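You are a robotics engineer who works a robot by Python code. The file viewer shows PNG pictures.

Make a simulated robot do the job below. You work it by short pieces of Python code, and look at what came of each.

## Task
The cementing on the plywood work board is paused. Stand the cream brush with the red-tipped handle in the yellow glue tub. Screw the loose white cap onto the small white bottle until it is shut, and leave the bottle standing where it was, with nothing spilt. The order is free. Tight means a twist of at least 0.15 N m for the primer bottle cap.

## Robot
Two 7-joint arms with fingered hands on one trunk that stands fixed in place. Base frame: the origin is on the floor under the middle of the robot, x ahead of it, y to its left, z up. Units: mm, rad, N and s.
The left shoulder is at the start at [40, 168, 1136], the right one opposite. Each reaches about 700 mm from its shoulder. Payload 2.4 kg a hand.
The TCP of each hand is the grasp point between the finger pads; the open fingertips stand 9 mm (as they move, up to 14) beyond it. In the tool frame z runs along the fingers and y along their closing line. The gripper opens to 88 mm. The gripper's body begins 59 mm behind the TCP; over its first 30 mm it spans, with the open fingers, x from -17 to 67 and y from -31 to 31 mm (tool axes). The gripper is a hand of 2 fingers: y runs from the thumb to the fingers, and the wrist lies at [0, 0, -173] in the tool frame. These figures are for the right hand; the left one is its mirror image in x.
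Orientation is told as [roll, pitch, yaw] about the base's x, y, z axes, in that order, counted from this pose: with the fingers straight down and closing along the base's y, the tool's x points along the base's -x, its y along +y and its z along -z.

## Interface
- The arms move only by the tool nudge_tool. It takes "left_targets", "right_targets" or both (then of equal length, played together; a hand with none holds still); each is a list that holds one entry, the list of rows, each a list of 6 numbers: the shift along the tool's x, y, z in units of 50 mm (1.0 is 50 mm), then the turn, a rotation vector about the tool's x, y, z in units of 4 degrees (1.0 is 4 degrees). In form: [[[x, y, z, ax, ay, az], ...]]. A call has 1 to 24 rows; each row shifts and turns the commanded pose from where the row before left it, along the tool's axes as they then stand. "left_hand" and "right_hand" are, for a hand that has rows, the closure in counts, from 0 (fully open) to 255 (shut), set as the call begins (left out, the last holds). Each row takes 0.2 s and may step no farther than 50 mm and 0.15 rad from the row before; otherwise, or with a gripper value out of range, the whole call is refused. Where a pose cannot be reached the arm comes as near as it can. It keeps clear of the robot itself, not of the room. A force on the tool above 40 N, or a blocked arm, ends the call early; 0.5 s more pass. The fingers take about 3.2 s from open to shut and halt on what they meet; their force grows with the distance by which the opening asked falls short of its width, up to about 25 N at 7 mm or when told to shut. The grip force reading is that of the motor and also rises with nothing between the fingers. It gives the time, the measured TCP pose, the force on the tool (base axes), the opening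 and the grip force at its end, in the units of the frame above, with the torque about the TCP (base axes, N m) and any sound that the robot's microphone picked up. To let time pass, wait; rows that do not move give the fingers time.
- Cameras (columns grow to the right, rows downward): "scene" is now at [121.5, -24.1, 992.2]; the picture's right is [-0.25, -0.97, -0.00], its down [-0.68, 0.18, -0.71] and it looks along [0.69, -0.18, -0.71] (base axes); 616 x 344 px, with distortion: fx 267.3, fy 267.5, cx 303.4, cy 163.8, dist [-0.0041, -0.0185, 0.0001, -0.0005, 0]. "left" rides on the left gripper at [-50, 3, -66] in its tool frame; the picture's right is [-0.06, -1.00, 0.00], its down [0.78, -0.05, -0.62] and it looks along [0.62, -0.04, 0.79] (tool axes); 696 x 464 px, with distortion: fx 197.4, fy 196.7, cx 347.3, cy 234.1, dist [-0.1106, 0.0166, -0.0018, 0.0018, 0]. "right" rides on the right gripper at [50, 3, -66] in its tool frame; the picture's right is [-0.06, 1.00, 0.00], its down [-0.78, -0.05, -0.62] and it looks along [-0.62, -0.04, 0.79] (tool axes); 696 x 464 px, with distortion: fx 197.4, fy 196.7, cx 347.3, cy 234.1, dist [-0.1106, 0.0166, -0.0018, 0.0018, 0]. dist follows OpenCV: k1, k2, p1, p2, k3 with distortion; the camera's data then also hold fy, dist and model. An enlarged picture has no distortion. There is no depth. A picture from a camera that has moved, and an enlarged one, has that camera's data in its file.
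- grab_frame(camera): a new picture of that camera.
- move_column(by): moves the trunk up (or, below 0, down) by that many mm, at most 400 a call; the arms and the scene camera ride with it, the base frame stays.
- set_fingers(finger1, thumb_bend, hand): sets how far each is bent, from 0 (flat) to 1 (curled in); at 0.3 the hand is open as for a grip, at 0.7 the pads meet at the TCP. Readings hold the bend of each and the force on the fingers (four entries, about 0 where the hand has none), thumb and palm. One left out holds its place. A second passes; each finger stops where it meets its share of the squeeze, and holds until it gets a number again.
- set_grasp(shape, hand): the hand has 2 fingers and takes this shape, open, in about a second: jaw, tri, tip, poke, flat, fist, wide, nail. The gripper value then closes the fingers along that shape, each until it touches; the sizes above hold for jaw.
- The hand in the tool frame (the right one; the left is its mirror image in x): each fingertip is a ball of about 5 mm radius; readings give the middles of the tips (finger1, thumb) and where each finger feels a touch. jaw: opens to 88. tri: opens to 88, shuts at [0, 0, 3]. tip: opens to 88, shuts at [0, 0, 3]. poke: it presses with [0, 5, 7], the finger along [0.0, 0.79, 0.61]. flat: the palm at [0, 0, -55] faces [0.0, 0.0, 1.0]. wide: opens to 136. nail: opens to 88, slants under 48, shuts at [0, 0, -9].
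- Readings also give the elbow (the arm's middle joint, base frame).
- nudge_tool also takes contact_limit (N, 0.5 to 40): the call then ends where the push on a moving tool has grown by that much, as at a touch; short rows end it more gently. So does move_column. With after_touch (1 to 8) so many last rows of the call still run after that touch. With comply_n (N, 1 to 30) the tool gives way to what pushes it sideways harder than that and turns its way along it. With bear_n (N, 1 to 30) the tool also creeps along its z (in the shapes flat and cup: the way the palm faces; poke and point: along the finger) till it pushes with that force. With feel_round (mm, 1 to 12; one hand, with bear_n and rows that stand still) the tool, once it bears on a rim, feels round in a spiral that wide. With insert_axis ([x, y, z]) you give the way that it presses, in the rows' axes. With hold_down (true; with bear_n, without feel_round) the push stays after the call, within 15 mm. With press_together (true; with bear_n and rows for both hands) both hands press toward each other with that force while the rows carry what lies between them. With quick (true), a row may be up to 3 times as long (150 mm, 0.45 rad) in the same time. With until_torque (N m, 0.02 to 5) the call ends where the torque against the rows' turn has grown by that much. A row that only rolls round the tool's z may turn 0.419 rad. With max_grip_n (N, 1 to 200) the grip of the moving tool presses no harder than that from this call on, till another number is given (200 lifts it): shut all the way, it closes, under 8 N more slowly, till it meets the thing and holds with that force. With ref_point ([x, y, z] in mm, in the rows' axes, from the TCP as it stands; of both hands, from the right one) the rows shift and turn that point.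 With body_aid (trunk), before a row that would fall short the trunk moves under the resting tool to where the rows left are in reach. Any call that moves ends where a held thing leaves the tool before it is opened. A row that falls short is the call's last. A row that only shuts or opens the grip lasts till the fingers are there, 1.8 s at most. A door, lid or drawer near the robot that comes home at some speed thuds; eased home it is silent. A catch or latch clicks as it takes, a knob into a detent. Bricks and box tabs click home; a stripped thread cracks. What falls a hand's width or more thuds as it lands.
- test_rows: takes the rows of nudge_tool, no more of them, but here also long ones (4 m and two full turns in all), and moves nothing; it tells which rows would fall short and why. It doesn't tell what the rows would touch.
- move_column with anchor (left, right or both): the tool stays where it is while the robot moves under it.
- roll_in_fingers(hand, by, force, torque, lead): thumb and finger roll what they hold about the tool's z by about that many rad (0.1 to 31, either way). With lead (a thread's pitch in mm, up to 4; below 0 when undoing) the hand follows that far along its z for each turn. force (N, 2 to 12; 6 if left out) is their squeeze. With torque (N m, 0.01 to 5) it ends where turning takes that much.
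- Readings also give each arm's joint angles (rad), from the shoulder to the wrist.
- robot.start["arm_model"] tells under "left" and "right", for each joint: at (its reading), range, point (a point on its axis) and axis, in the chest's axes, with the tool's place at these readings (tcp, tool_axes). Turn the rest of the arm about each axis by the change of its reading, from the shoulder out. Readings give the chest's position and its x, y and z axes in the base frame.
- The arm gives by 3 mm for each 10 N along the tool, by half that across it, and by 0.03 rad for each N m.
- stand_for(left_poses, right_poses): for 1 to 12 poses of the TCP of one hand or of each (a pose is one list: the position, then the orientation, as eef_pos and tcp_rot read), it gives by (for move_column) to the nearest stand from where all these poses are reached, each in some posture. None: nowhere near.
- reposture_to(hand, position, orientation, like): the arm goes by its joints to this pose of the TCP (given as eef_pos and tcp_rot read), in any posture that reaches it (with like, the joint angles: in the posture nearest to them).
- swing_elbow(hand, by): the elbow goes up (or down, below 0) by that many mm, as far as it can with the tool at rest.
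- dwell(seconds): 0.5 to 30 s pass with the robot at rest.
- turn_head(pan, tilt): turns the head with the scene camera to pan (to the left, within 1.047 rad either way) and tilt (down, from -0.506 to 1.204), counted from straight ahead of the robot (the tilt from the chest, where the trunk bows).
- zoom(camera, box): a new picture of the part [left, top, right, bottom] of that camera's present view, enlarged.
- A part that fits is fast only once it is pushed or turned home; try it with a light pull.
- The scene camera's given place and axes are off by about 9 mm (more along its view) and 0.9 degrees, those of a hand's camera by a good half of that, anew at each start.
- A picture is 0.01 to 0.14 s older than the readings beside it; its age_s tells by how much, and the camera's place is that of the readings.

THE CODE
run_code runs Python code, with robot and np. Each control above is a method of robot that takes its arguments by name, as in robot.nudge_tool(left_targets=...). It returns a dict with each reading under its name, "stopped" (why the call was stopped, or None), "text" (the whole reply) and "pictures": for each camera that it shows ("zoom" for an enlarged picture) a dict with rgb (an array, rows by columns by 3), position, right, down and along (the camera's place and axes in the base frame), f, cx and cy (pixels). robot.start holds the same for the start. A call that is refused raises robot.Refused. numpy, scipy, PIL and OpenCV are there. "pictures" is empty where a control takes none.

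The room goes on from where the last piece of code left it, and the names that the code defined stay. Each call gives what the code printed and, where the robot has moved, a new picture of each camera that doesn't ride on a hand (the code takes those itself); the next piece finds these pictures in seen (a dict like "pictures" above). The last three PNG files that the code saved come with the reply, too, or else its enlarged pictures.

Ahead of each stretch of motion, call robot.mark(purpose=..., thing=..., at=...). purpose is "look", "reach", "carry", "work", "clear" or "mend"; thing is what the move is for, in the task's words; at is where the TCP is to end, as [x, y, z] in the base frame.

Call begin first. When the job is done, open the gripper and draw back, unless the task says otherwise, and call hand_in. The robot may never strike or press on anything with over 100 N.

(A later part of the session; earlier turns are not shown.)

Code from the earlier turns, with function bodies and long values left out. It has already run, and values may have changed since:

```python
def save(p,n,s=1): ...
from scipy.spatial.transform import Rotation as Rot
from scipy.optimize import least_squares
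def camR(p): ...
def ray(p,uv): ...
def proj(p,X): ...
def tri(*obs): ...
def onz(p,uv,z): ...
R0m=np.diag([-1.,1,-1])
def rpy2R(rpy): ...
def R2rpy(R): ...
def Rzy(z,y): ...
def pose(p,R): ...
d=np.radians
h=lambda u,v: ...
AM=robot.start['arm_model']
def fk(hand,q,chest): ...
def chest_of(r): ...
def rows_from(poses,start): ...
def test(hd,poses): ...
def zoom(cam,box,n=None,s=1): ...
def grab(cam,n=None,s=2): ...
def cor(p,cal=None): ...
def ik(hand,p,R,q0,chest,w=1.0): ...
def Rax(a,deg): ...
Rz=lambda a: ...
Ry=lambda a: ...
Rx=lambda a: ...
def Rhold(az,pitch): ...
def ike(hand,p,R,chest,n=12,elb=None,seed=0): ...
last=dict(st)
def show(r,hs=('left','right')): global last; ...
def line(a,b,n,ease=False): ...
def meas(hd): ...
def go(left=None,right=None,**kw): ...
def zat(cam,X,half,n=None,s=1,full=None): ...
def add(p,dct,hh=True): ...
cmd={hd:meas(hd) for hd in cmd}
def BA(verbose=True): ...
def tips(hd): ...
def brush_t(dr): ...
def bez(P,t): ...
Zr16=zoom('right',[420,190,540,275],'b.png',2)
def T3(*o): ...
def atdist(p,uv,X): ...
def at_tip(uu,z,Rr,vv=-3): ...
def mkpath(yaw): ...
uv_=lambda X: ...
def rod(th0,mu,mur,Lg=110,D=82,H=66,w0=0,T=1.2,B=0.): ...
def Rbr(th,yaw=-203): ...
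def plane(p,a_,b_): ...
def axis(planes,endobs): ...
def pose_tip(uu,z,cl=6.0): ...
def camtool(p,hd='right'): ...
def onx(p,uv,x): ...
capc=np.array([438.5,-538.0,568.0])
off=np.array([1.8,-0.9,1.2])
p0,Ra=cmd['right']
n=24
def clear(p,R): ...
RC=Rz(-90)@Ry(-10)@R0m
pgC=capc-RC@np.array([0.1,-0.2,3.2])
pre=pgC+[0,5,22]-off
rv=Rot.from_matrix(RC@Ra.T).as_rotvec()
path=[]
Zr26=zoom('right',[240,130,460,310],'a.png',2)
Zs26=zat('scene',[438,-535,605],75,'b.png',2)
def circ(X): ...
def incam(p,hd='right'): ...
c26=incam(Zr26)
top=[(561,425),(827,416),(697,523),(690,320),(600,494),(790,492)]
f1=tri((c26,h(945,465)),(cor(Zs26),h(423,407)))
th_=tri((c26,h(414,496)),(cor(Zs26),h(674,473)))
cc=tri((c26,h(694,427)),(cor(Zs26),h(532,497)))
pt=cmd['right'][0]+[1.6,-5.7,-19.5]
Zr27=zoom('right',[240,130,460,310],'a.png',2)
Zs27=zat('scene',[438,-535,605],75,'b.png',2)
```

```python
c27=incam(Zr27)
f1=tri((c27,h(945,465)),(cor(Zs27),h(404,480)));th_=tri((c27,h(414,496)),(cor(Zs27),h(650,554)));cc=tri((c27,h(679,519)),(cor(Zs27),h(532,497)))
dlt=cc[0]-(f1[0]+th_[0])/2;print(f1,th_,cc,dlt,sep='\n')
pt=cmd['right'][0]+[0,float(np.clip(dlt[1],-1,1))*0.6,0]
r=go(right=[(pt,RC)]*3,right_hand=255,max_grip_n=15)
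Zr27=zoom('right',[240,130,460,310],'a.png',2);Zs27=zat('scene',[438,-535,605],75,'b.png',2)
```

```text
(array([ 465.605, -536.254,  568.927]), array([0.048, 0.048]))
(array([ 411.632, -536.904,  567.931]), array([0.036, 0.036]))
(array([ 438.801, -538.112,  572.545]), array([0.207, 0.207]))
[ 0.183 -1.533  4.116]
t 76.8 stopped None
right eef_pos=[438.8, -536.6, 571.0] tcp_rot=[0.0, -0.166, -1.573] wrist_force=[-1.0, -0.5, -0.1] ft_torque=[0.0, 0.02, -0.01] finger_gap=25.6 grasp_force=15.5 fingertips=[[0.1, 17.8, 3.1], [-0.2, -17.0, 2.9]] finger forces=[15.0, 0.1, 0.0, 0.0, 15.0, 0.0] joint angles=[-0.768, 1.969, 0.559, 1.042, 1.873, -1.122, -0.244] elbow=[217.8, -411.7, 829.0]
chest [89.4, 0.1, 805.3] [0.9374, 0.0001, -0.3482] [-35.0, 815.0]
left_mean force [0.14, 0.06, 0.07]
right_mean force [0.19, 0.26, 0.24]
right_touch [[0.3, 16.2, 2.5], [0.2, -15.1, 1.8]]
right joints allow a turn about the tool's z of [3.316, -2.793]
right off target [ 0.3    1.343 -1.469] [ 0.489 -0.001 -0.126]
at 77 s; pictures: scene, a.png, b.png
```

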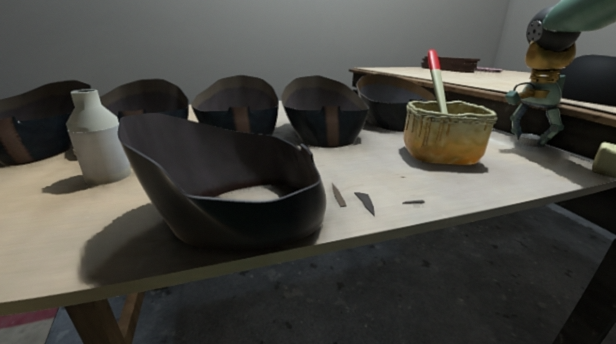

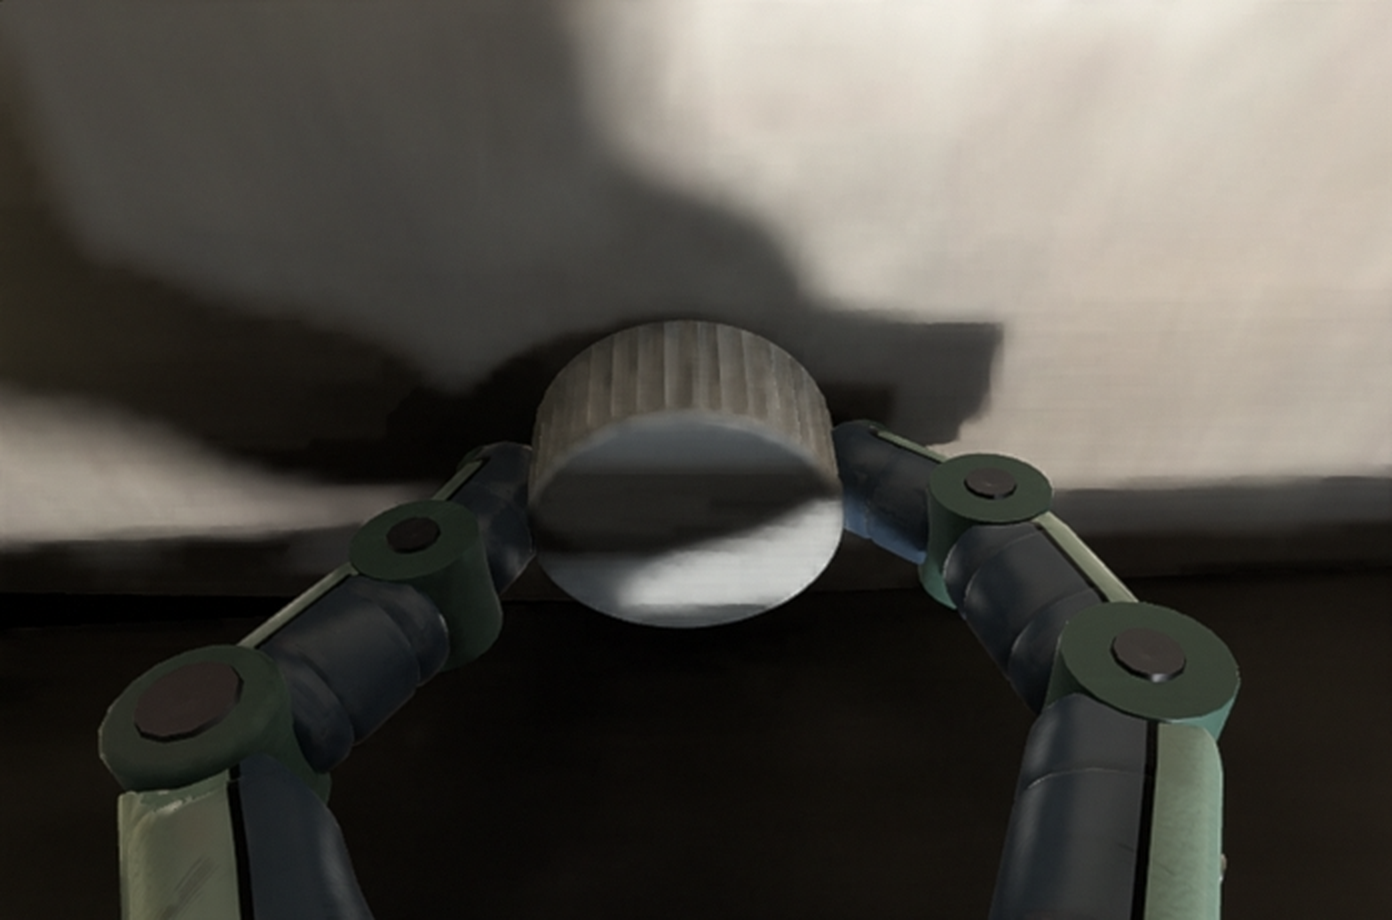

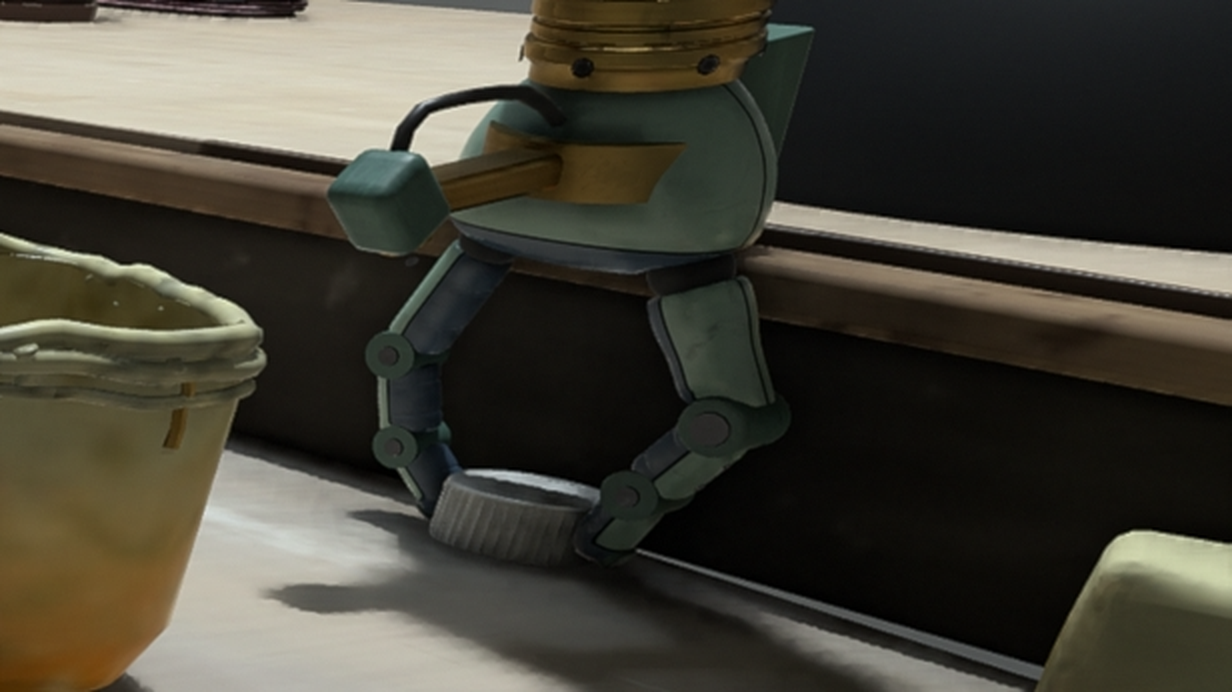

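```python
mouth=np.array([493.5,108.7,662.4])
def Rcap(yaw): return Rz(yaw)@Ry(-9.6)@R0m
p0=cmd['right'][0];pe=mouth+[0,0,36]-off
def carry(n,yawE,mid):
    out=[]
    for t in np.linspace(0,1,n+1)[1:]:
        s=np.clip((t-0.1)/0.9,0,1);s=0.75*s+0.25*(3*s*s-2*s**3)
        out.append((bez([p0,p0+[0,22,70],[400,-490,800],mid,[470,20,760],pe+[0,-5,22],pe],t),Rcap(-90+(yawE+90)*s)))
    return out
path=carry(36,118,[330,-250,750])
for p,R_ in path: print(p.round(),clear(p,R_),end=' ')
rw=np.array(rows_from(path,cmd['right']));print(np.linalg.norm(rw[:,3:],axis=1).max()*d(4),np.linalg.norm(rw[:,:3],axis=1).max())
print(test('right',path[:24]))
print(test('right',path[1::2]))
```

```text
[ 438. -534.  585.] (104, 53, 17) [ 437. -530.  599.] (103, 56, 23) [ 435. -524.  614.] (103, 63, 26) [ 432. -518.  628.] (107, 68, 30) [ 429. -509.  643.] (115, 76, 37) [ 425. -499.  657.] (122, 85, 49) [ 421. -487.  671.] (115, 77, 65) [ 418. -473.  684.] (107, 71, 81) [ 414. -457.  695.] (100, 70, 99) [ 411. -438.  706.] (97, 72, 118) [ 408. -418.  715.] (95, 78, 138) [ 406. -396.  723.] (98, 86, 159) [ 404. -372.  730.] (107, 93, 181) [ 403. -346.  735.] (120, 98, 204) [ 403. -320.  740.] (132, 103, 229) [ 404. -292.  743.] (137, 106, 255) [ 406. -263.  746.] (147, 109, 281) [ 409. -234.  747.] (161, 112, 307) [ 412. -204.  748.] (179, 120, 335) [ 417. -174.  748.] (199, 134, 363) [ 422. -145.  748.] (222, 153, 392) [ 428. -116.  747.] (246, 176, 421) [434. -88. 745.] (271, 200, 449) [441. -61. 743.] (296, 226, 469) [447. -35. 740.] (321, 246, 485) [454. -11. 737.] (334, 260, 502) [461.  11. 734.] (345, 272, 517) [467.  31. 730.] (356, 284, 532) [473.  49. 726.] (367, 297, 546) [478.  65. 722.] (378, 309, 558) [482.  78. 718.] (388, 320, 569) [486.  89. 714.] (398, 331, 579) [489.  98.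 709.] (406, 340, 588) [490. 104. 705.] (413, 347, 595) [491. 108. 701.] (418, 354, 600) [492. 110. 697.] (422, 358, 604) 0.12602380606403937 0.6010411069027998
every row is in reach
right fingertips at the last pose, as now bent (base frame): [[431.0, -48.0, 742.0], [455.0, -73.0, 743.0]]
right hand would fall short: row 13, 14, 15, 16, 17, 18 (row 13: joint 2 at its end (1 is at the shoulder); short by 31.0 mm and 0.14 rad; another posture of the arm reaches the last pose; with body_aid the robot looks for a place from which the rows are in reach)
right fingertips at the last pose, as now bent (base frame): [[478.0, 101.0, 698.0], [509.0, 118.0, 699.0]]
at 77 s; pictures: scene
```

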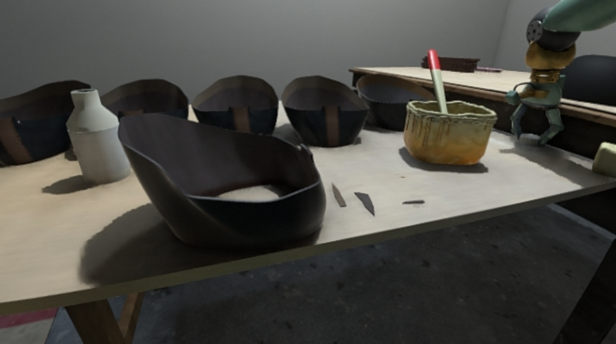

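```python
from scipy.interpolate import CubicSpline
def spl(P,n):
    P=np.array(P,float);L=np.r_[0,np.cumsum(np.linalg.norm(np.diff(P,axis=0),axis=1)**0.6)];cs=CubicSpline(L/L[-1],P,bc_type='natural')
    return cs(np.linspace(0,1,n+1)[1:])
def carry(n,yawE,via):
    X=spl([p0,p0+[0,8,22]]+via+[pe+[-8,-22,22],pe],n);out=[]
    for t,x in zip(np.linspace(0,1,n+1)[1:],X):
        s=np.clip((t-0.1)/0.9,0,1);s=0.75*s+0.25*(3*s*s-2*s**3)
        out.append((x,Rcap(-90+(yawE+90)*s)))
    return out
for via in([[[400,-490,650],[x,-400,z],[x,-270,z+15],[400,-80,725]] for x,z in((330,660),(300,660),(300,635),(275,650),(255,660))]):
    path=carry(24,118,via);print(via,np.min([clear(*x) for x in path],axis=0),test('right',path))
```

```text
[[400, -490, 650], [330, -400, 660], [330, -270, 675], [400, -80, 725]] [101  36  20] right hand would fall short: row 19, 20, 21, 22, 23, 24 (row 19: joint 2 at its end (1 is at the shoulder); short by 18.0 mm and 0.07 rad; another posture of the arm reaches the last pose; with body_aid the robot looks for a place from which the rows are in reach)
right fingertips at the last pose, as now bent (base frame): [[478.0, 101.0, 698.0], [509.0, 117.0, 699.0]]
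[[400, -490, 650], [300, -400, 660], [300, -270, 675], [400, -80, 725]] [101  52  20] right hand would fall short: row 12, 13, 14, 19, 20, 21, 22, 23, 24 (row 12: joint 4 at its end (1 is at the shoulder); short by 35.0 mm and 0.175 rad; another posture of the arm reaches the last pose; with body_aid the robot looks for a place from which the rows are in reach)
right fingertips at the last pose, as now bent (base frame): [[478.0, 101.0, 698.0], [509.0, 118.0, 699.0]]
[[400, -490, 650], [300, -400, 635], [300, -270, 650], [400, -80, 725]] [101  47  20] right hand would fall short: row 11, 12, 13, 14, 15 (row 11: joint 4 at its end (1 is at the shoulder); short by 8.0 mm and 0.035 rad; another posture of the arm reaches the last pose; with body_aid the robot looks for a place from which the rows are in reach)
right fingertips at the last pose, as now bent (base frame): [[478.0, 101.0, 698.0], [509.0, 117.0, 699.0]]
[[400, -490, 650], [275, -400, 650], [275, -270, 665], [400, -80, 725]] [101  52  20] right hand would fall short: row 11, 12, 13, 14, 15, 16, 17, 19, 20, 21, 22, 23, 24 (row 11: joint 4 at its end (1 is at the shoulder); short by 34.0 mm and 0.157 rad; another posture of the arm reaches the last pose; with body_aid the robot looks for a place from which the rows are in reach)
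right fingertips at the last pose, as now bent (base frame): [[478.0, 101.0, 698.0], [509.0, 118.0, 699.0]]
[[400, -490, 650], [255, -400, 660], [255, -270, 675], [400, -80, 725]] [100  53  21] right hand would fall short: row 10, 11, 12, 13, 14, 15, 16, 17, 18, 19, 20, 21, 22, 23, 24 (row 10: joint 4 at its end (1 is at the shoulder); short by 7.0 mm and 0.035 rad; another posture of the arm reaches the last pose; with body_aid the robot looks for a place from which the rows are in reach)
right fingertips at the last pose, as now bent (base frame): [[478.0, 101.0, 698.0], [509.0, 117.0, 699.0]]
at 77 s; pictures: scene
```

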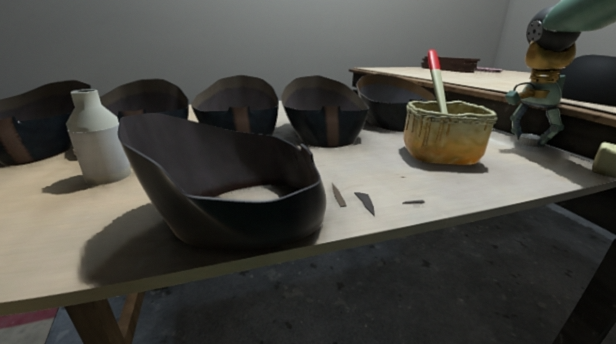

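```python
def carry(n,yawE,via,tilt,t0=0.12,t1=0.8):
    X=spl([p0,p0+[0,8,22]]+via+[pe+[-8,-22,22],pe],n);out=[]
    for t,x in zip(np.linspace(0,1,n+1)[1:],X):
        s=np.clip((t-0.08)/0.92,0,1);s=0.85*s+0.15*(3*s*s-2*s**3)
        w=np.sin(np.pi*np.clip((t-t0)/(t1-t0),0,1)**0.8)**2
        out.append((x,Ry(-tilt*w)@Rcap(-90+(yawE+90)*s)))
    return out
for x,z,tl in((350,670,20),(370,680,30),(380,690,40),(350,660,35),(330,635,0),(330,635,12)):
    via=[[410,-490,655],[x,-400,z],[x+10,-270,z+15],[430,-80,725]]
    path=carry(24,118,via,tl);print(x,z,tl,np.min([clear(*x) for x in path],axis=0),test('right',path).split('\n')[0])
ch=chest_of(last)
q0=np.array(last['right_joint angles'])
for p,R_ in line(cmd['right'],([410,-490,690],Rcap(-80)),5): q0,e=ik('right',p,R_,q0,ch)
print(q0)
q1,e=ik('right',np.array([480,70,735.]),Rcap(118),np.array([2.13,-.08,-1.63,1.17,1.77,-1.6,-2.3]),ch);print(q1,e)
for t in np.linspace(0,1,11):
    p,R_,P_,_=fk('right',q0+(q1-q0)*t,ch);print(p.round(),R_[:,2],P_[3].round())
```

```text
350 670 20 [101  40  19] right hand would fall short: row 19, 20, 21, 22, 23, 24 (row 19: joint 2 at its end (1 is at the shoulder); short by 22.0 mm and 0.087 rad; another posture of the arm reaches the last pose; with body_aid the robot looks for a place from which the rows are in reach)
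370 680 30 [102  49  19] right hand would fall short: row 12 (row 12: joint 4 at its end (1 is at the shoulder); short by 26.0 mm and 0.14 rad; another posture of the arm reaches the last pose; with body_aid the robot looks for a place from which the rows are in reach)
380 690 40 [102  52  19] right hand would fall short: row 11, 12, 13, 14 (row 11: joint 4 at its end (1 is at the shoulder); short by 18.0 mm and 0.087 rad; another posture of the arm reaches the last pose; with body_aid the robot looks for a place from which the rows are in reach)
350 660 35 [101  34  19] right hand would fall short: row 10, 11, 12, 13, 14, 15, 16 (row 10: joint 4 at its end (1 is at the shoulder); short by 15.0 mm and 0.07 rad; another posture of the arm reaches the last pose; with body_aid the robot looks for a place from which the rows are in reach)
330 635 0 [96 29 19] every row is in reach
330 635 12 [97 29 19] right hand would fall short: row 12, 13 (row 12: joint 4 at its end (1 is at the shoulder); short by 37.0 mm and 0.175 rad; another posture of the arm reaches the last pose; with body_aid the robot looks for a place from which the rows are in reach)
[-0.159  1.753  0.552  1.454  1.561 -1.589 -0.2  ]
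[ 2.146  0.113 -1.502  1.246  1.885 -1.623 -2.461] 0.0016496582039697515
[ 410. -490.  690.] [ 0.029 -0.164 -0.986] [ 156. -430.  844.]
[ 385. -495.  651.] [ 0.047  0.007 -0.999] [ 134. -436.  807.]
[ 384. -470.  606.] [ 0.075  0.201 -0.977] [ 131. -434.  763.]
[ 406. -419.  571.] [ 0.089  0.389 -0.917] [ 147. -423.  722.]
[ 441. -348.  555.] [ 0.067  0.545 -0.836] [ 181. -404.  692.]
[ 478. -265.  563.] [ 0.003  0.647 -0.762] [ 227. -376.  678.]
[ 506. -177.  592.] [-0.089  0.681 -0.727] [ 277. -342.  684.]
[517. -94. 632.] [-0.179  0.641 -0.747] [ 322. -303.  710.]
[512. -23. 673.] [-0.225  0.53  -0.818] [ 356. -260.  752.]
[497.  33. 708.] [-0.195  0.359 -0.913] [ 372. -215.  805.]
[480.  70. 735.] [-0.078  0.147 -0.986] [ 370. -169.  862.]
at 77 s; pictures: scene
```

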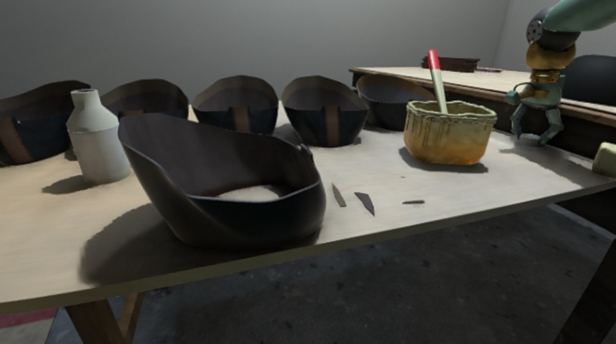

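```python
for x1,z1,x2,z2 in((315,630,335,660),(315,630,345,675),(320,640,340,670),(305,635,340,665),(315,620,340,660),(325,625,350,680),(315,645,335,670)):
    via=[[395,-495,635],[x1,-415,z1],[x2,-270,z2],[420,-80,725]]
    path=carry(24,118,via,0);print(x1,z1,x2,z2,np.min([clear(*x) for x in path],axis=0),test('right',path).split('\n')[0][:130])
```

```text
315 630 335 660 [102  44  20] right hand would fall short: row 19, 20, 21, 22, 23, 24 (row 19: joint 2 at its end (1 is at the shoulder); short by 18.0 mm and 0
315 630 345 675 [102  44  20] right hand would fall short: row 19, 20, 21, 22, 23, 24 (row 19: joint 2 at its end (1 is at the shoulder); short by 18.0 mm and 0
320 640 340 670 [102  44  20] right hand would fall short: row 19, 20, 21, 22, 23, 24 (row 19: joint 2 at its end (1 is at the shoulder); short by 19.0 mm and 0
305 635 340 665 [102  51  20] right hand would fall short: row 19, 20, 21, 22, 23, 24 (row 19: joint 2 at its end (1 is at the shoulder); short by 16.0 mm and 0
315 620 340 660 [102  43  20] right hand would fall short: row 19, 20, 21, 22, 23, 24 (row 19: joint 2 at its end (1 is at the shoulder); short by 17.0 mm and 0
325 625 350 680 [99 35 20] right hand would fall short: row 19, 20, 21, 22, 23, 24 (row 19: joint 2 at its end (1 is at the shoulder); short by 19.0 mm and 0
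315 645 335 670 [102  48  20] right hand would fall short: row 19, 20, 21, 22, 23, 24 (row 19: joint 2 at its end (1 is at the shoulder); short by 18.0 mm and 0
at 77 s; pictures: scene
```

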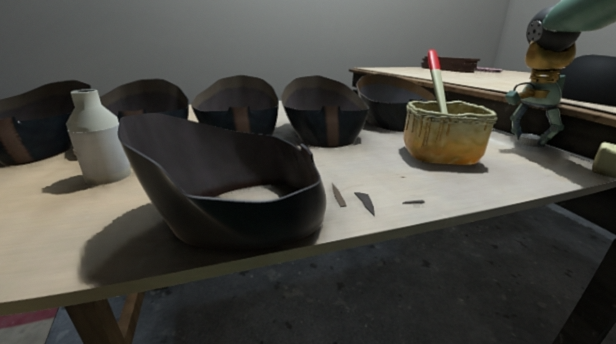

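```python
for x1,z1,x2,z2,tl in((400,700,440,720,35),(400,700,440,720,45),(410,715,450,735,45),(390,700,430,715,30),(400,720,460,740,55),(385,690,430,710,38),(400,740,450,760,50)):
    via=[[415,-490,660],[x1,-405,z1],[x2,-265,z2],[470,-70,730]]
    path=carry(24,118,via,tl);rw=np.array(rows_from(path,cmd['right']))
    print(x1,z1,x2,z2,tl,np.min([clear(*x) for x in path],axis=0),round(np.linalg.norm(rw[:,3:],axis=1).max()*d(4),2),test('right',path).split('\n')[0][:130])
```

```text
400 700 440 720 35 [95 52 19] 0.21 right hand would fall short: row 19, 20, 21, 22, 23, 24 (row 19: joint 2 at its end (1 is at the shoulder); short by 36.0 mm and 0
400 700 440 720 45 [94 52 19] 0.23 right hand would fall short: row 19, 20, 21, 22, 23, 24 (row 19: joint 2 at its end (1 is at the shoulder); short by 36.0 mm and 0
410 715 450 735 45 [100  52  19] 0.23 right hand would fall short: row 19, 20, 21, 22, 23, 24 (row 19: joint 2 at its end (1 is at the shoulder); short by 34.0 mm and 0
390 700 430 715 30 [99 52 19] 0.2 right hand would fall short: row 19, 20, 21, 22, 23, 24 (row 19: joint 2 at its end (1 is at the shoulder); short by 36.0 mm and 0
400 720 460 740 55 [101  52  19] 0.26 every row is in reach
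385 690 430 710 38 [94 52 19] 0.22 right hand would fall short: row 19, 20, 21, 22, 23, 24 (row 19: joint 2 at its end (1 is at the shoulder); short by 36.0 mm and 0
400 740 450 760 50 [101  52  20] 0.25 right hand would fall short: row 19, 20, 21, 22, 23, 24 (row 19: joint 2 at its end (1 is at the shoulder); short by 31.0 mm and 0
at 77 s; pictures: scene
```

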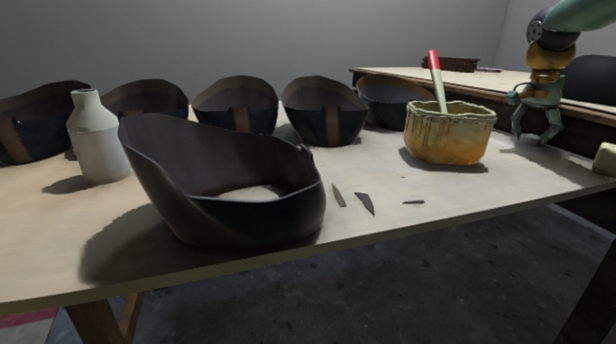

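```python
def swing(hand,q,ch,dzs):
    rg=np.array(AM[hand]['range']);p,R,P,_=fk(hand,q,ch);z0=P[3,2];out=[]
    for dz in dzs:
        q0=q.copy()
        def f(q):
            pp,RR,PP,A=fk(hand,q,ch);return np.r_[pp-p,200*Rot.from_matrix(RR@R.T).as_rotvec(),0.2*(PP[3,2]-z0-dz),0.5*(q-q0)]
        q=least_squares(f,q,bounds=(rg[:,0],rg[:,1])).x;out.append(q)
    return out
for wp,yw,tl in(([390,-480,650],-70,0),([380,-465,655],-70,0),([365,-455,660],-65,0),([395,-465,670],-65,12)):
    q=np.array(last['right_joint angles'])
    for p,R_ in line(cmd['right'],(wp,Ry(-tl)@Rcap(yw)),6): q,e=ik('right',p,R_,q,ch)
    print(wp,q,fk('right',q,ch)[2][[3,5]].round().tolist(),clear(p,R_))
    for q in swing('right',q,ch,np.arange(-10,-141,-10))[1::3]: print('    ',q,fk('right',q,ch)[2][3].round())
```

```text
[390, -480, 650] [-0.196  1.556  0.636  1.625  1.404 -1.608 -0.313] [[130.0, -437.0, 799.0], [380.0, -453.0, 821.0]] (121, 71, 61)
     [ 0.384  1.475  0.142  1.625  1.323 -1.695 -0.331] [ 133. -436.  779.]
     [ 0.504  1.347  0.155  1.625  1.193 -1.827 -0.375] [ 140. -431.  749.]
     [ 0.592  1.21   0.213  1.625  1.039 -1.962 -0.444] [ 153. -421.  719.]
     [ 0.616  1.155  0.247  1.629  0.973 -2.007 -0.479] [ 158. -416.  707.]
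     [ 0.608  1.145  0.261  1.634  0.961 -2.007 -0.484] [ 157. -416.  705.]
[380, -465, 655] [-0.194  1.497  0.699  1.725  1.368 -1.688 -0.263] [[122.0, -437.0, 787.0], [370.0, -438.0, 826.0]] (116, 65, 77)
     [ 0.2    1.424  0.385  1.725  1.294 -1.775 -0.285] [ 126. -435.  767.]
     [ 0.412  1.3    0.299  1.725  1.17  -1.908 -0.333] [ 135. -429.  737.]
     [ 0.507  1.199  0.307  1.726  1.061 -2.007 -0.387] [ 145. -421.  715.]
     [ 0.5    1.189  0.32   1.731  1.051 -2.007 -0.392] [ 145. -420.  712.]
     [ 0.494  1.179  0.333  1.736  1.04  -2.007 -0.398] [ 144. -420.  710.]
[365, -455, 660] [-0.223  1.415  0.806  1.823  1.335 -1.769 -0.329] [[109.0, -436.0, 771.0], [353.0, -429.0, 831.0]] (118, 62, 86)
     [ 0.07   1.349  0.591  1.823  1.265 -1.857 -0.354] [ 115. -433.  751.]
     [ 0.317  1.232  0.468  1.823  1.143 -1.992 -0.409] [ 127. -425.  721.]
     [ 0.334  1.209  0.47   1.827  1.12  -2.007 -0.421] [ 128. -424.  716.]
     [ 0.331  1.198  0.479  1.832  1.111 -2.007 -0.427] [ 128. -423.  713.]
     [ 0.329  1.188  0.487  1.836  1.101 -2.007 -0.432] [ 127. -422.  710.]
[395, -465, 670] [-0.222  1.394  0.84   1.801  1.303 -1.589 -0.345] [[106.0, -436.0, 767.0], [348.0, -439.0, 834.0]] (114, 67, 78)
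     [ 0.059  1.329  0.639  1.801  1.234 -1.678 -0.373] [ 112. -433.  747.]
     [ 0.315  1.212  0.515  1.801  1.116 -1.815 -0.431] [ 126. -424.  717.]
     [ 0.498  1.073  0.485  1.801  0.965 -1.961 -0.521] [ 146. -410.  687.]
     [ 0.546  1.018  0.495  1.805  0.901 -2.007 -0.564] [ 154. -403.  676.]
     [ 0.545  1.006  0.504  1.81   0.889 -2.007 -0.572] [ 154. -402.  674.]
at 77 s; pictures: none, as the robot has not moved
```

```python
wp=np.array([390,-462,675.]);n=12
ts=np.linspace(0,1,n+1)[1:]
pr=[]
for t in ts:
    s=np.clip((t-0.25)/0.75,0,1)**1.3
    pr.append((bez([p0,p0+[0,8,20],p0+[-5,35,75],wp],t),Ry(-14*s)@Rz(25*s)@RC))
RH=Rhold(-55,25);pgH=np.array([493.5,108.7,602.])-RH@np.array([0.5,-0.4,3.2])
preH=pgH-RH[:,2]*42
pl0=cmd['left'][0]
pl=[(bez([pl0,preH-RH[:,2]*45,preH],0.5*t+0.5*(3*t*t-2*t**3)),Rr) for t,(_,Rr) in zip(ts,line(cmd['left'],(preH,RH),n,True))]
print([clear(*x) for x in pr]);tx=test('left',pl+[(pgH,RH)]);print(tx,test('right',pr))
if 'every row' in tx:
    robot.mark(purpose='carry',thing='loose white cap',at=wp.tolist())
    r=go(left=pl,right=pr)
    L5=grab('left','a.png');Zs28=zat('scene',[480,120,630],110,'b.png',2)
```

```text
[(104, 52, 11), (102, 51, 18), (100, 51, 26), (100, 54, 27), (103, 59, 30), (107, 62, 33), (113, 66, 39), (118, 70, 45), (121, 76, 53), (118, 73, 62), (117, 71, 72), (118, 70, 83)]
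every row is in reach
left fingertips at the last pose, as now bent (base frame): [[452.0, 81.0, 602.0], [533.0, 138.0, 602.0]] every row is in reach
right fingertips at the last pose, as now bent (base frame): [[409.0, -455.0, 676.0], [378.0, -470.0, 669.0]]
t 79.8 stopped None
left eef_pos=[469.7, 143.4, 620.3] tcp_rot=[0.008, 1.141, 2.188] wrist_force=[1.2, 0.8, -0.5] ft_torque=[-0.01, 0.03, -0.03] finger_gap=87.8 grasp_force=0.0 fingertips=[[0.8, 48.9, 2.8], [0.5, -49.9, 3.8]] finger forces=[0.1, 0.0, 0.1, 0.0, 0.1, 0.0] joint angles=[0.52, 0.962, -0.246, 2.087, 1.531, -0.778, -2.119] elbow=[157.4, 387.1, 645.5]
right eef_pos=[390.6, -463.0, 675.4] tcp_rot=[0.232, -0.265, -1.193] wrist_force=[-0.6, 0.0, 0.1] ft_torque=[-0.03, 0.01, 0.03] finger_gap=25.4 grasp_force=14.5 fingertips=[[0.1, 17.8, 3.1], [-0.2, -17.0, 2.9]] finger forces=[14.7, 0.0, 0.0, 0.1, 14.9, 0.0] joint angles=[-0.112, 1.319, 0.815, 1.861, 1.253, -1.653, -0.342] elbow=[102.6, -435.5, 749.8]
chest [91.0, -0.7, 806.3] [0.9379, 0.0002, -0.3469] [-35.0, 815.0]
right_touch [[-0.4, 16.3, 3.3], [0.1, -14.7, 1.9]]
left joints allow a turn about the tool's z of [0.873, -5.061]
right joints allow a turn about the tool's z of [3.491, -2.618]
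left off target [ 0.145  1.2   -0.349] [-0.417 -0.059 -0.053]
right off target [ 0.6 -1.   0.4] [ 0.449  0.041 -0.386]
at 80 s; pictures: scene, a.png, b.png
```

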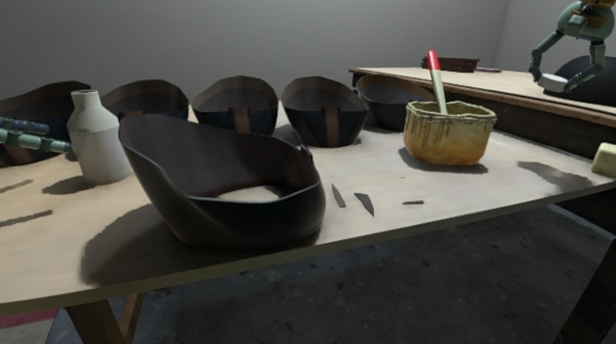

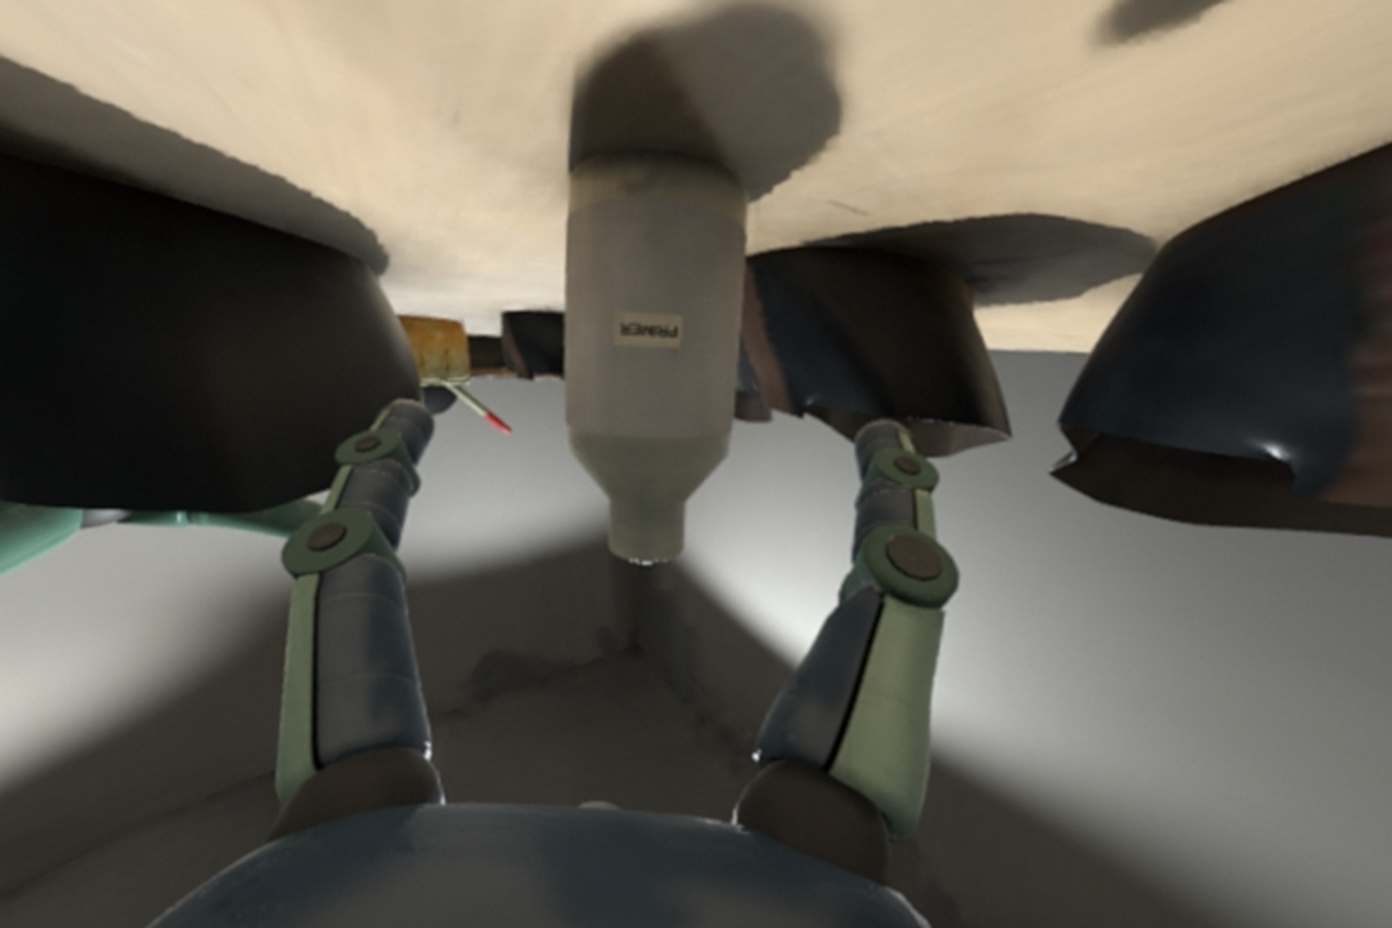

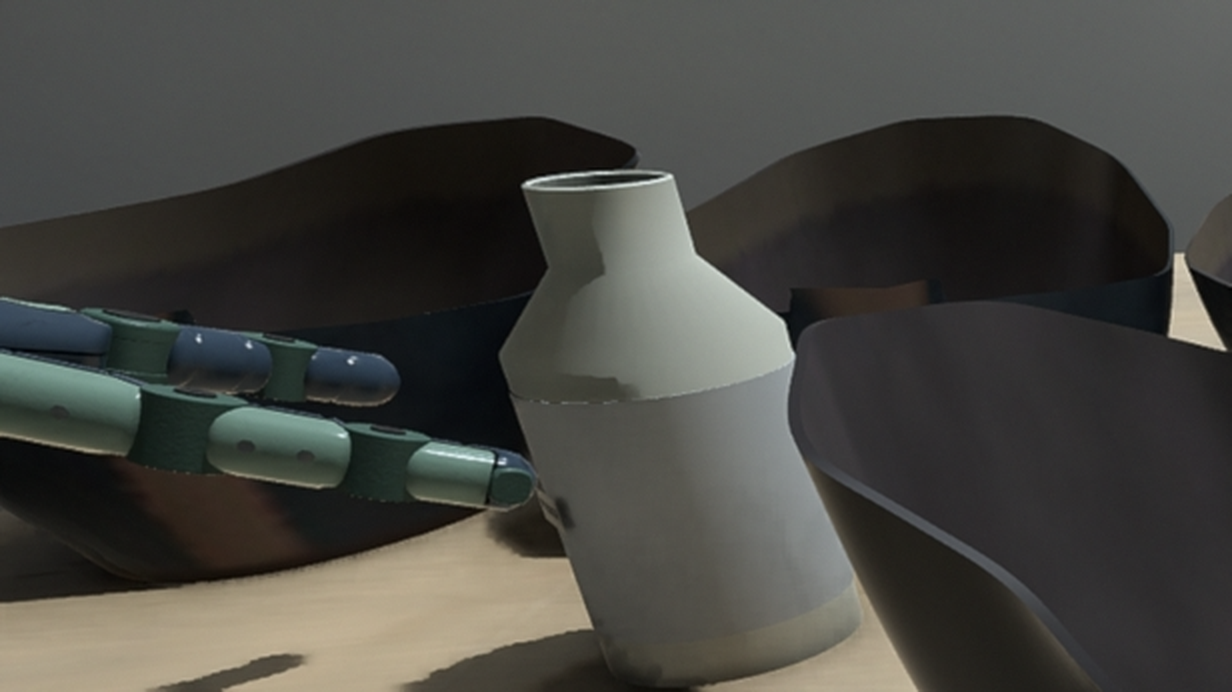

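```python
Zl28=zoom('left',[170,60,480,300],'a.png',2)
T=tips('left');print(T,proj(cor(Zs28),T)*2+.5,proj(cor(L5),T)*2+.5)
t1=T3((L5,(405,426)),(Zs28,(507,480)));t2=T3((L5,(882,446)),(Zs28,(372,380)));mo=T3((L5,(645.5,551)),(Zs28,(597,181)))
print(t1,t2,mo,sep='\n');print('rel',RH.T@(np.r_[mo[0][:2],602]-(t1[0]+t2[0])/2))
p0,Ra=cmd['right']
def carry2(n,yawE,c1,c2):
    out=[]
    for t in np.linspace(0,1,n+1)[1:]:
        out.append((bez([p0,c1,c2,pe+[-5,-40,35],pe],t),Ry(-14*(1-t**2))@Rz(-65+(yawE+65)*t)@Ry(-10+0.4*t)@R0m))
    return out
for c1,c2 in(([380,-380,705],[470,-150,715]),([390,-390,700],[520,-200,700])):
    path=carry2(24,115,c1,c2);rw=np.array(rows_from(path,cmd['right']))
    print(np.min([clear(*x) for x in path],axis=0),round(np.linalg.norm(rw[:,3:],axis=1).max()*d(4),3),test('right',path))
    print(test('right',path[1::2]+[(mouth+[0,0,3],Rcap(115-30*k)) for k in range(11)]))
```

```text
[[431.265 113.029 620.024]
 [512.697 168.979 619.005]] [[494.817 485.52 ]
 [368.657 388.647]] [[414.919 422.441]
 [874.611 436.405]]
(array([429.277, 110.053, 621.257]), array([0.179, 0.179]))
(array([515.383, 169.457, 620.701]), array([0.54, 0.54]))
(array([491.285, 108.853, 664.406]), array([1.383, 1.383]))
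rel [-1.908  2.198 40.816]
[86 56 96] 0.132 right hand would fall short: row 17, 18, 19, 20, 21, 22, 23, 24 (row 17: joint 2 at its end (1 is at the shoulder); short by 26.0 mm and 0.122 rad; another posture of the arm reaches the last pose; with body_aid the robot looks for a place from which the rows are in reach)
right fingertips at the last pose, as now bent (base frame): [[478.0, 102.0, 698.0], [510.0, 117.0, 699.0]]
right hand would fall short: row 9, 10, 11, 12, 13, 14, 15, 16, 17, 18, 19, 20, 21, 22, 23 (row 9: joint 2 at its end (1 is at the shoulder); short by 50.0 mm and 0.262 rad; another posture of the arm reaches the last pose; with body_aid the robot looks for a place from which the rows are in reach)
right fingertips at the last pose, as now bent (base frame): [[494.0, 91.0, 666.0], [497.0, 125.0, 667.0]]
[75 53 93] 0.132 right hand would fall short: row 17, 18, 19, 20, 21, 22, 23, 24 (row 17: joint 2 at its end (1 is at the shoulder); short by 19.0 mm and 0.087 rad; another posture of the arm reaches the last pose; with body_aid the robot looks for a place from which the rows are in reach)
right fingertips at the last pose, as now bent (base frame): [[478.0, 102.0, 698.0], [509.0, 117.0, 699.0]]
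right hand would fall short: row 9, 10, 11, 12, 13, 14, 15, 16, 17, 18, 19, 20, 21, 22, 23 (row 9: joint 2 at its end (1 is at the shoulder); short by 46.0 mm and 0.227 rad; another posture of the arm reaches the last pose; with body_aid the robot looks for a place from which the rows are in reach)
right fingertips at the last pose, as now bent (base frame): [[494.0, 91.0, 666.0], [497.0, 125.0, 667.0]]
at 80 s; pictures: scene, a.png
```

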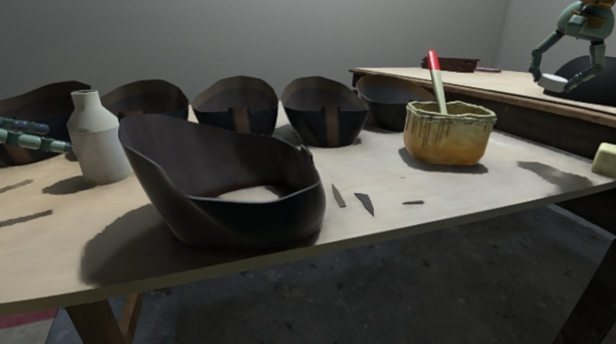

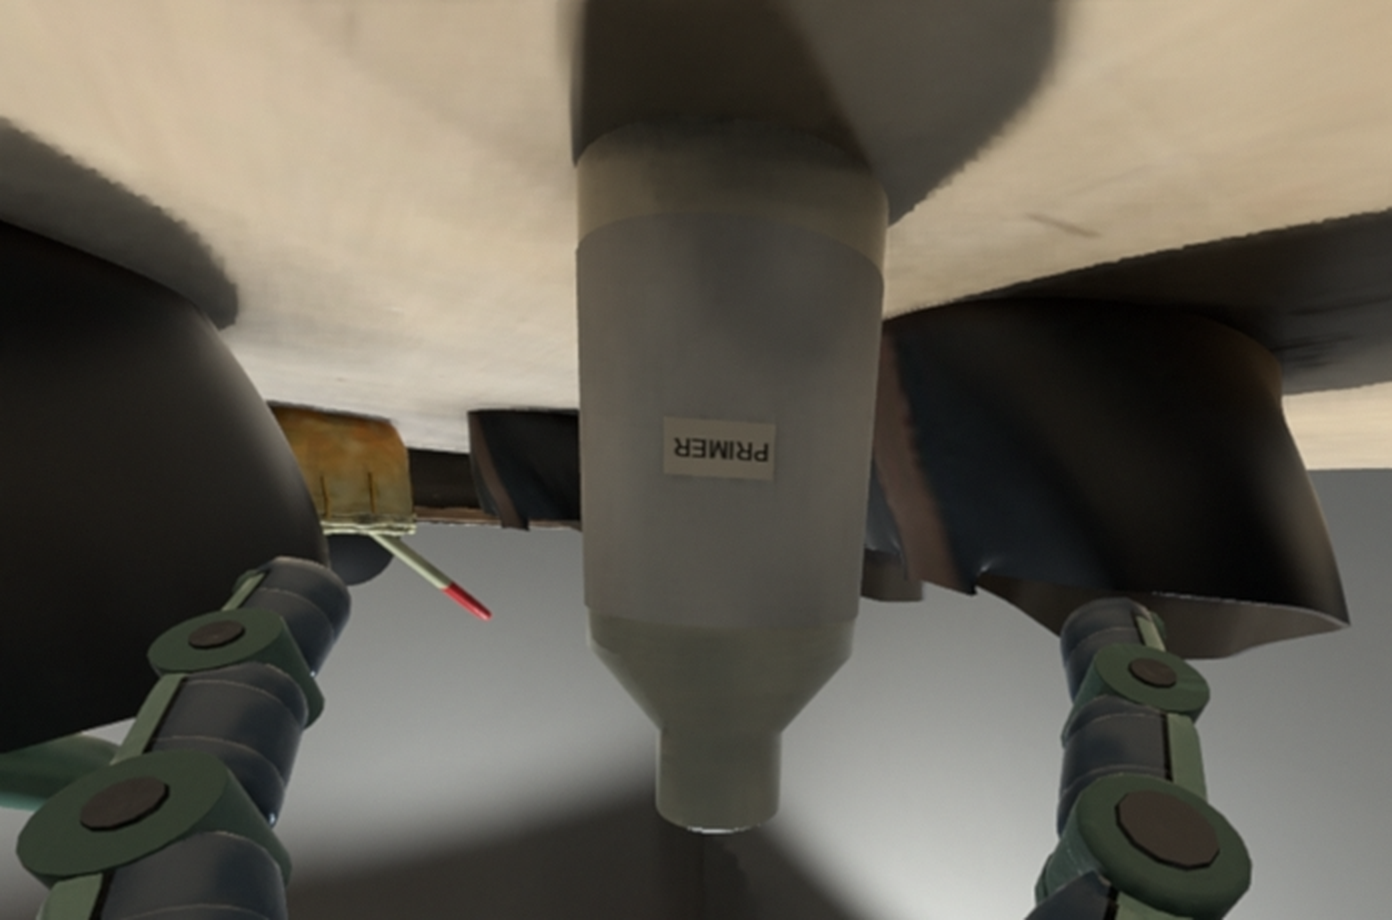

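```python
def carry2(n,yawE,c1,c2,tl):
    out=[]
    for t in np.linspace(0,1,n+1)[1:]:
        out.append((bez([p0,c1,c2,pe+[-5,-40,35],pe],t),Ry(-float(bez([[14],[tl],[tl],[5],[0]],t)[0]))@Rz(-65+(yawE+65)*t)@Ry(-10+0.4*t)@R0m))
    return out
for c1,c2,tl in(([400,-400,690],[500,-220,700],30),([400,-400,690],[500,-220,700],45),([420,-400,700],[540,-220,690],45),([420,-400,700],[540,-220,690],60),([440,-400,700],[560,-200,690],45)):
    path=carry2(24,115,c1,c2,tl);rw=np.array(rows_from(path,cmd['right']))
    print(c1,c2,tl,np.min([clear(*x) for x in path],axis=0),round(np.linalg.norm(rw[:,3:],axis=1).max()*d(4),3),test('right',path).split('\n')[0][:150])
```

```text
[400, -400, 690] [500, -220, 700] 30 [73 49 91] 0.138 every row is in reach
[400, -400, 690] [500, -220, 700] 45 [72 47 91] 0.156 every row is in reach
[420, -400, 700] [540, -220, 690] 45 [60 48 91] 0.156 every row is in reach
[420, -400, 700] [540, -220, 690] 60 [59 46 91] 0.181 every row is in reach
[440, -400, 700] [560, -200, 690] 45 [52 47 91] 0.156 every row is in reach
at 80 s; pictures: scene
```

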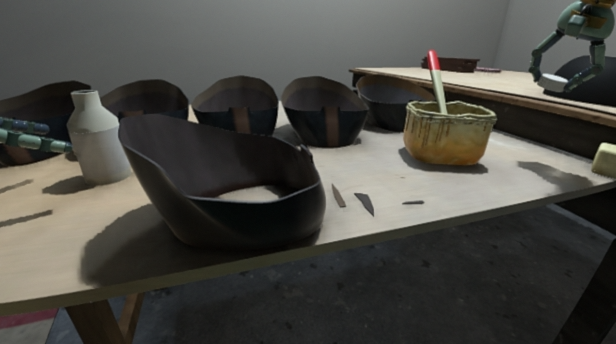

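```python
path=carry2(24,118,[420,-400,700],[530,-220,700],36);rw=np.array(rows_from(path,cmd['right']))
mx=np.linalg.norm(rw[:,3:],axis=1).max()*d(4);print(mx,np.min([clear(*x) for x in path],axis=0))
tx=test('right',path);print(tx)
print(test('right',path[1::2]+[(mouth+[0,0,3],Rcap(118-30*k)) for k in range(12)]))
pgH2=cmd['left'][0]+RH@np.array([-0.8,0.6,41.5])
pl=line(cmd['left'],(pgH2,RH),8,True)+[(pgH2,RH)]*16
if 'every row' in tx and mx<0.15:
    robot.mark(purpose='carry',thing='loose white cap',at=pe.tolist())
    r=go(left=pl,right=path,left_hand=65)
    Zl29=zoom('left',[170,130,500,430],'a.png',2);Zs29=zat('scene',[490,110,650],130,'b.png',2);Zr29=zoom('right',[240,100,460,300],'c.png',2)
```

```text
0.14588711413534045 [64 50 91]
every row is in reach
right fingertips at the last pose, as now bent (base frame): [[478.0, 101.0, 698.0], [509.0, 118.0, 699.0]]
every row is in reach
right fingertips at the last pose, as now bent (base frame): [[486.0, 94.0, 666.0], [505.0, 123.0, 667.0]]
t 86.5 stopped None
left eef_pos=[490.1, 111.8, 602.3] tcp_rot=[0.007, 1.141, 2.188] wrist_force=[0.7, 0.3, 0.7] ft_torque=[-0.03, 0.01, 0.0] finger_gap=64.2 grasp_force=0.0 fingertips=[[-0.2, 37.3, 3.6], [0.2, -38.0, 2.6]] finger forces=[0.1, 0.0, 0.1, 0.0, 0.0, 0.0] joint angles=[0.635, 0.831, -0.38, 2.019, 1.379, -0.791, -2.063] elbow=[183.8, 362.1, 627.0]
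right eef_pos=[496.0, 108.1, 700.4] tcp_rot=[-0.003, -0.177, 2.06] wrist_force=[0.0, 0.1, 0.0] ft_torque=[0.02, 0.03, 0.01] finger_gap=26.1 grasp_force=15.5 fingertips=[[0.1, 17.8, 3.1], [-0.2, -17.0, 2.9]] finger forces=[14.9, 0.0, 0.0, 0.0, 14.9, 0.1] joint angles=[1.892, -0.084, -1.183, 1.061, 1.487, -1.782, -2.491] elbow=[372.2, -119.2, 801.5]
chest [91.6, 1.4, 803.9] [0.9369, -0.0004, -0.3497] [-35.0, 815.0]
right_touch [[-0.2, 15.8, 2.7], [0.0, -15.3, 1.9]]
left joints allow a turn about the tool's z of [0.873, -5.76]
right joints allow a turn about the tool's z of [5.585, -0.349]
left off target [-0.342  0.477 -0.085] [-0.403 -0.078 -0.001]
right off target [ 4.3 -1.5  3.2] [ 0.557  0.105 -0.   ]
at 87 s; pictures: scene, a.png, b.png, c.png
```

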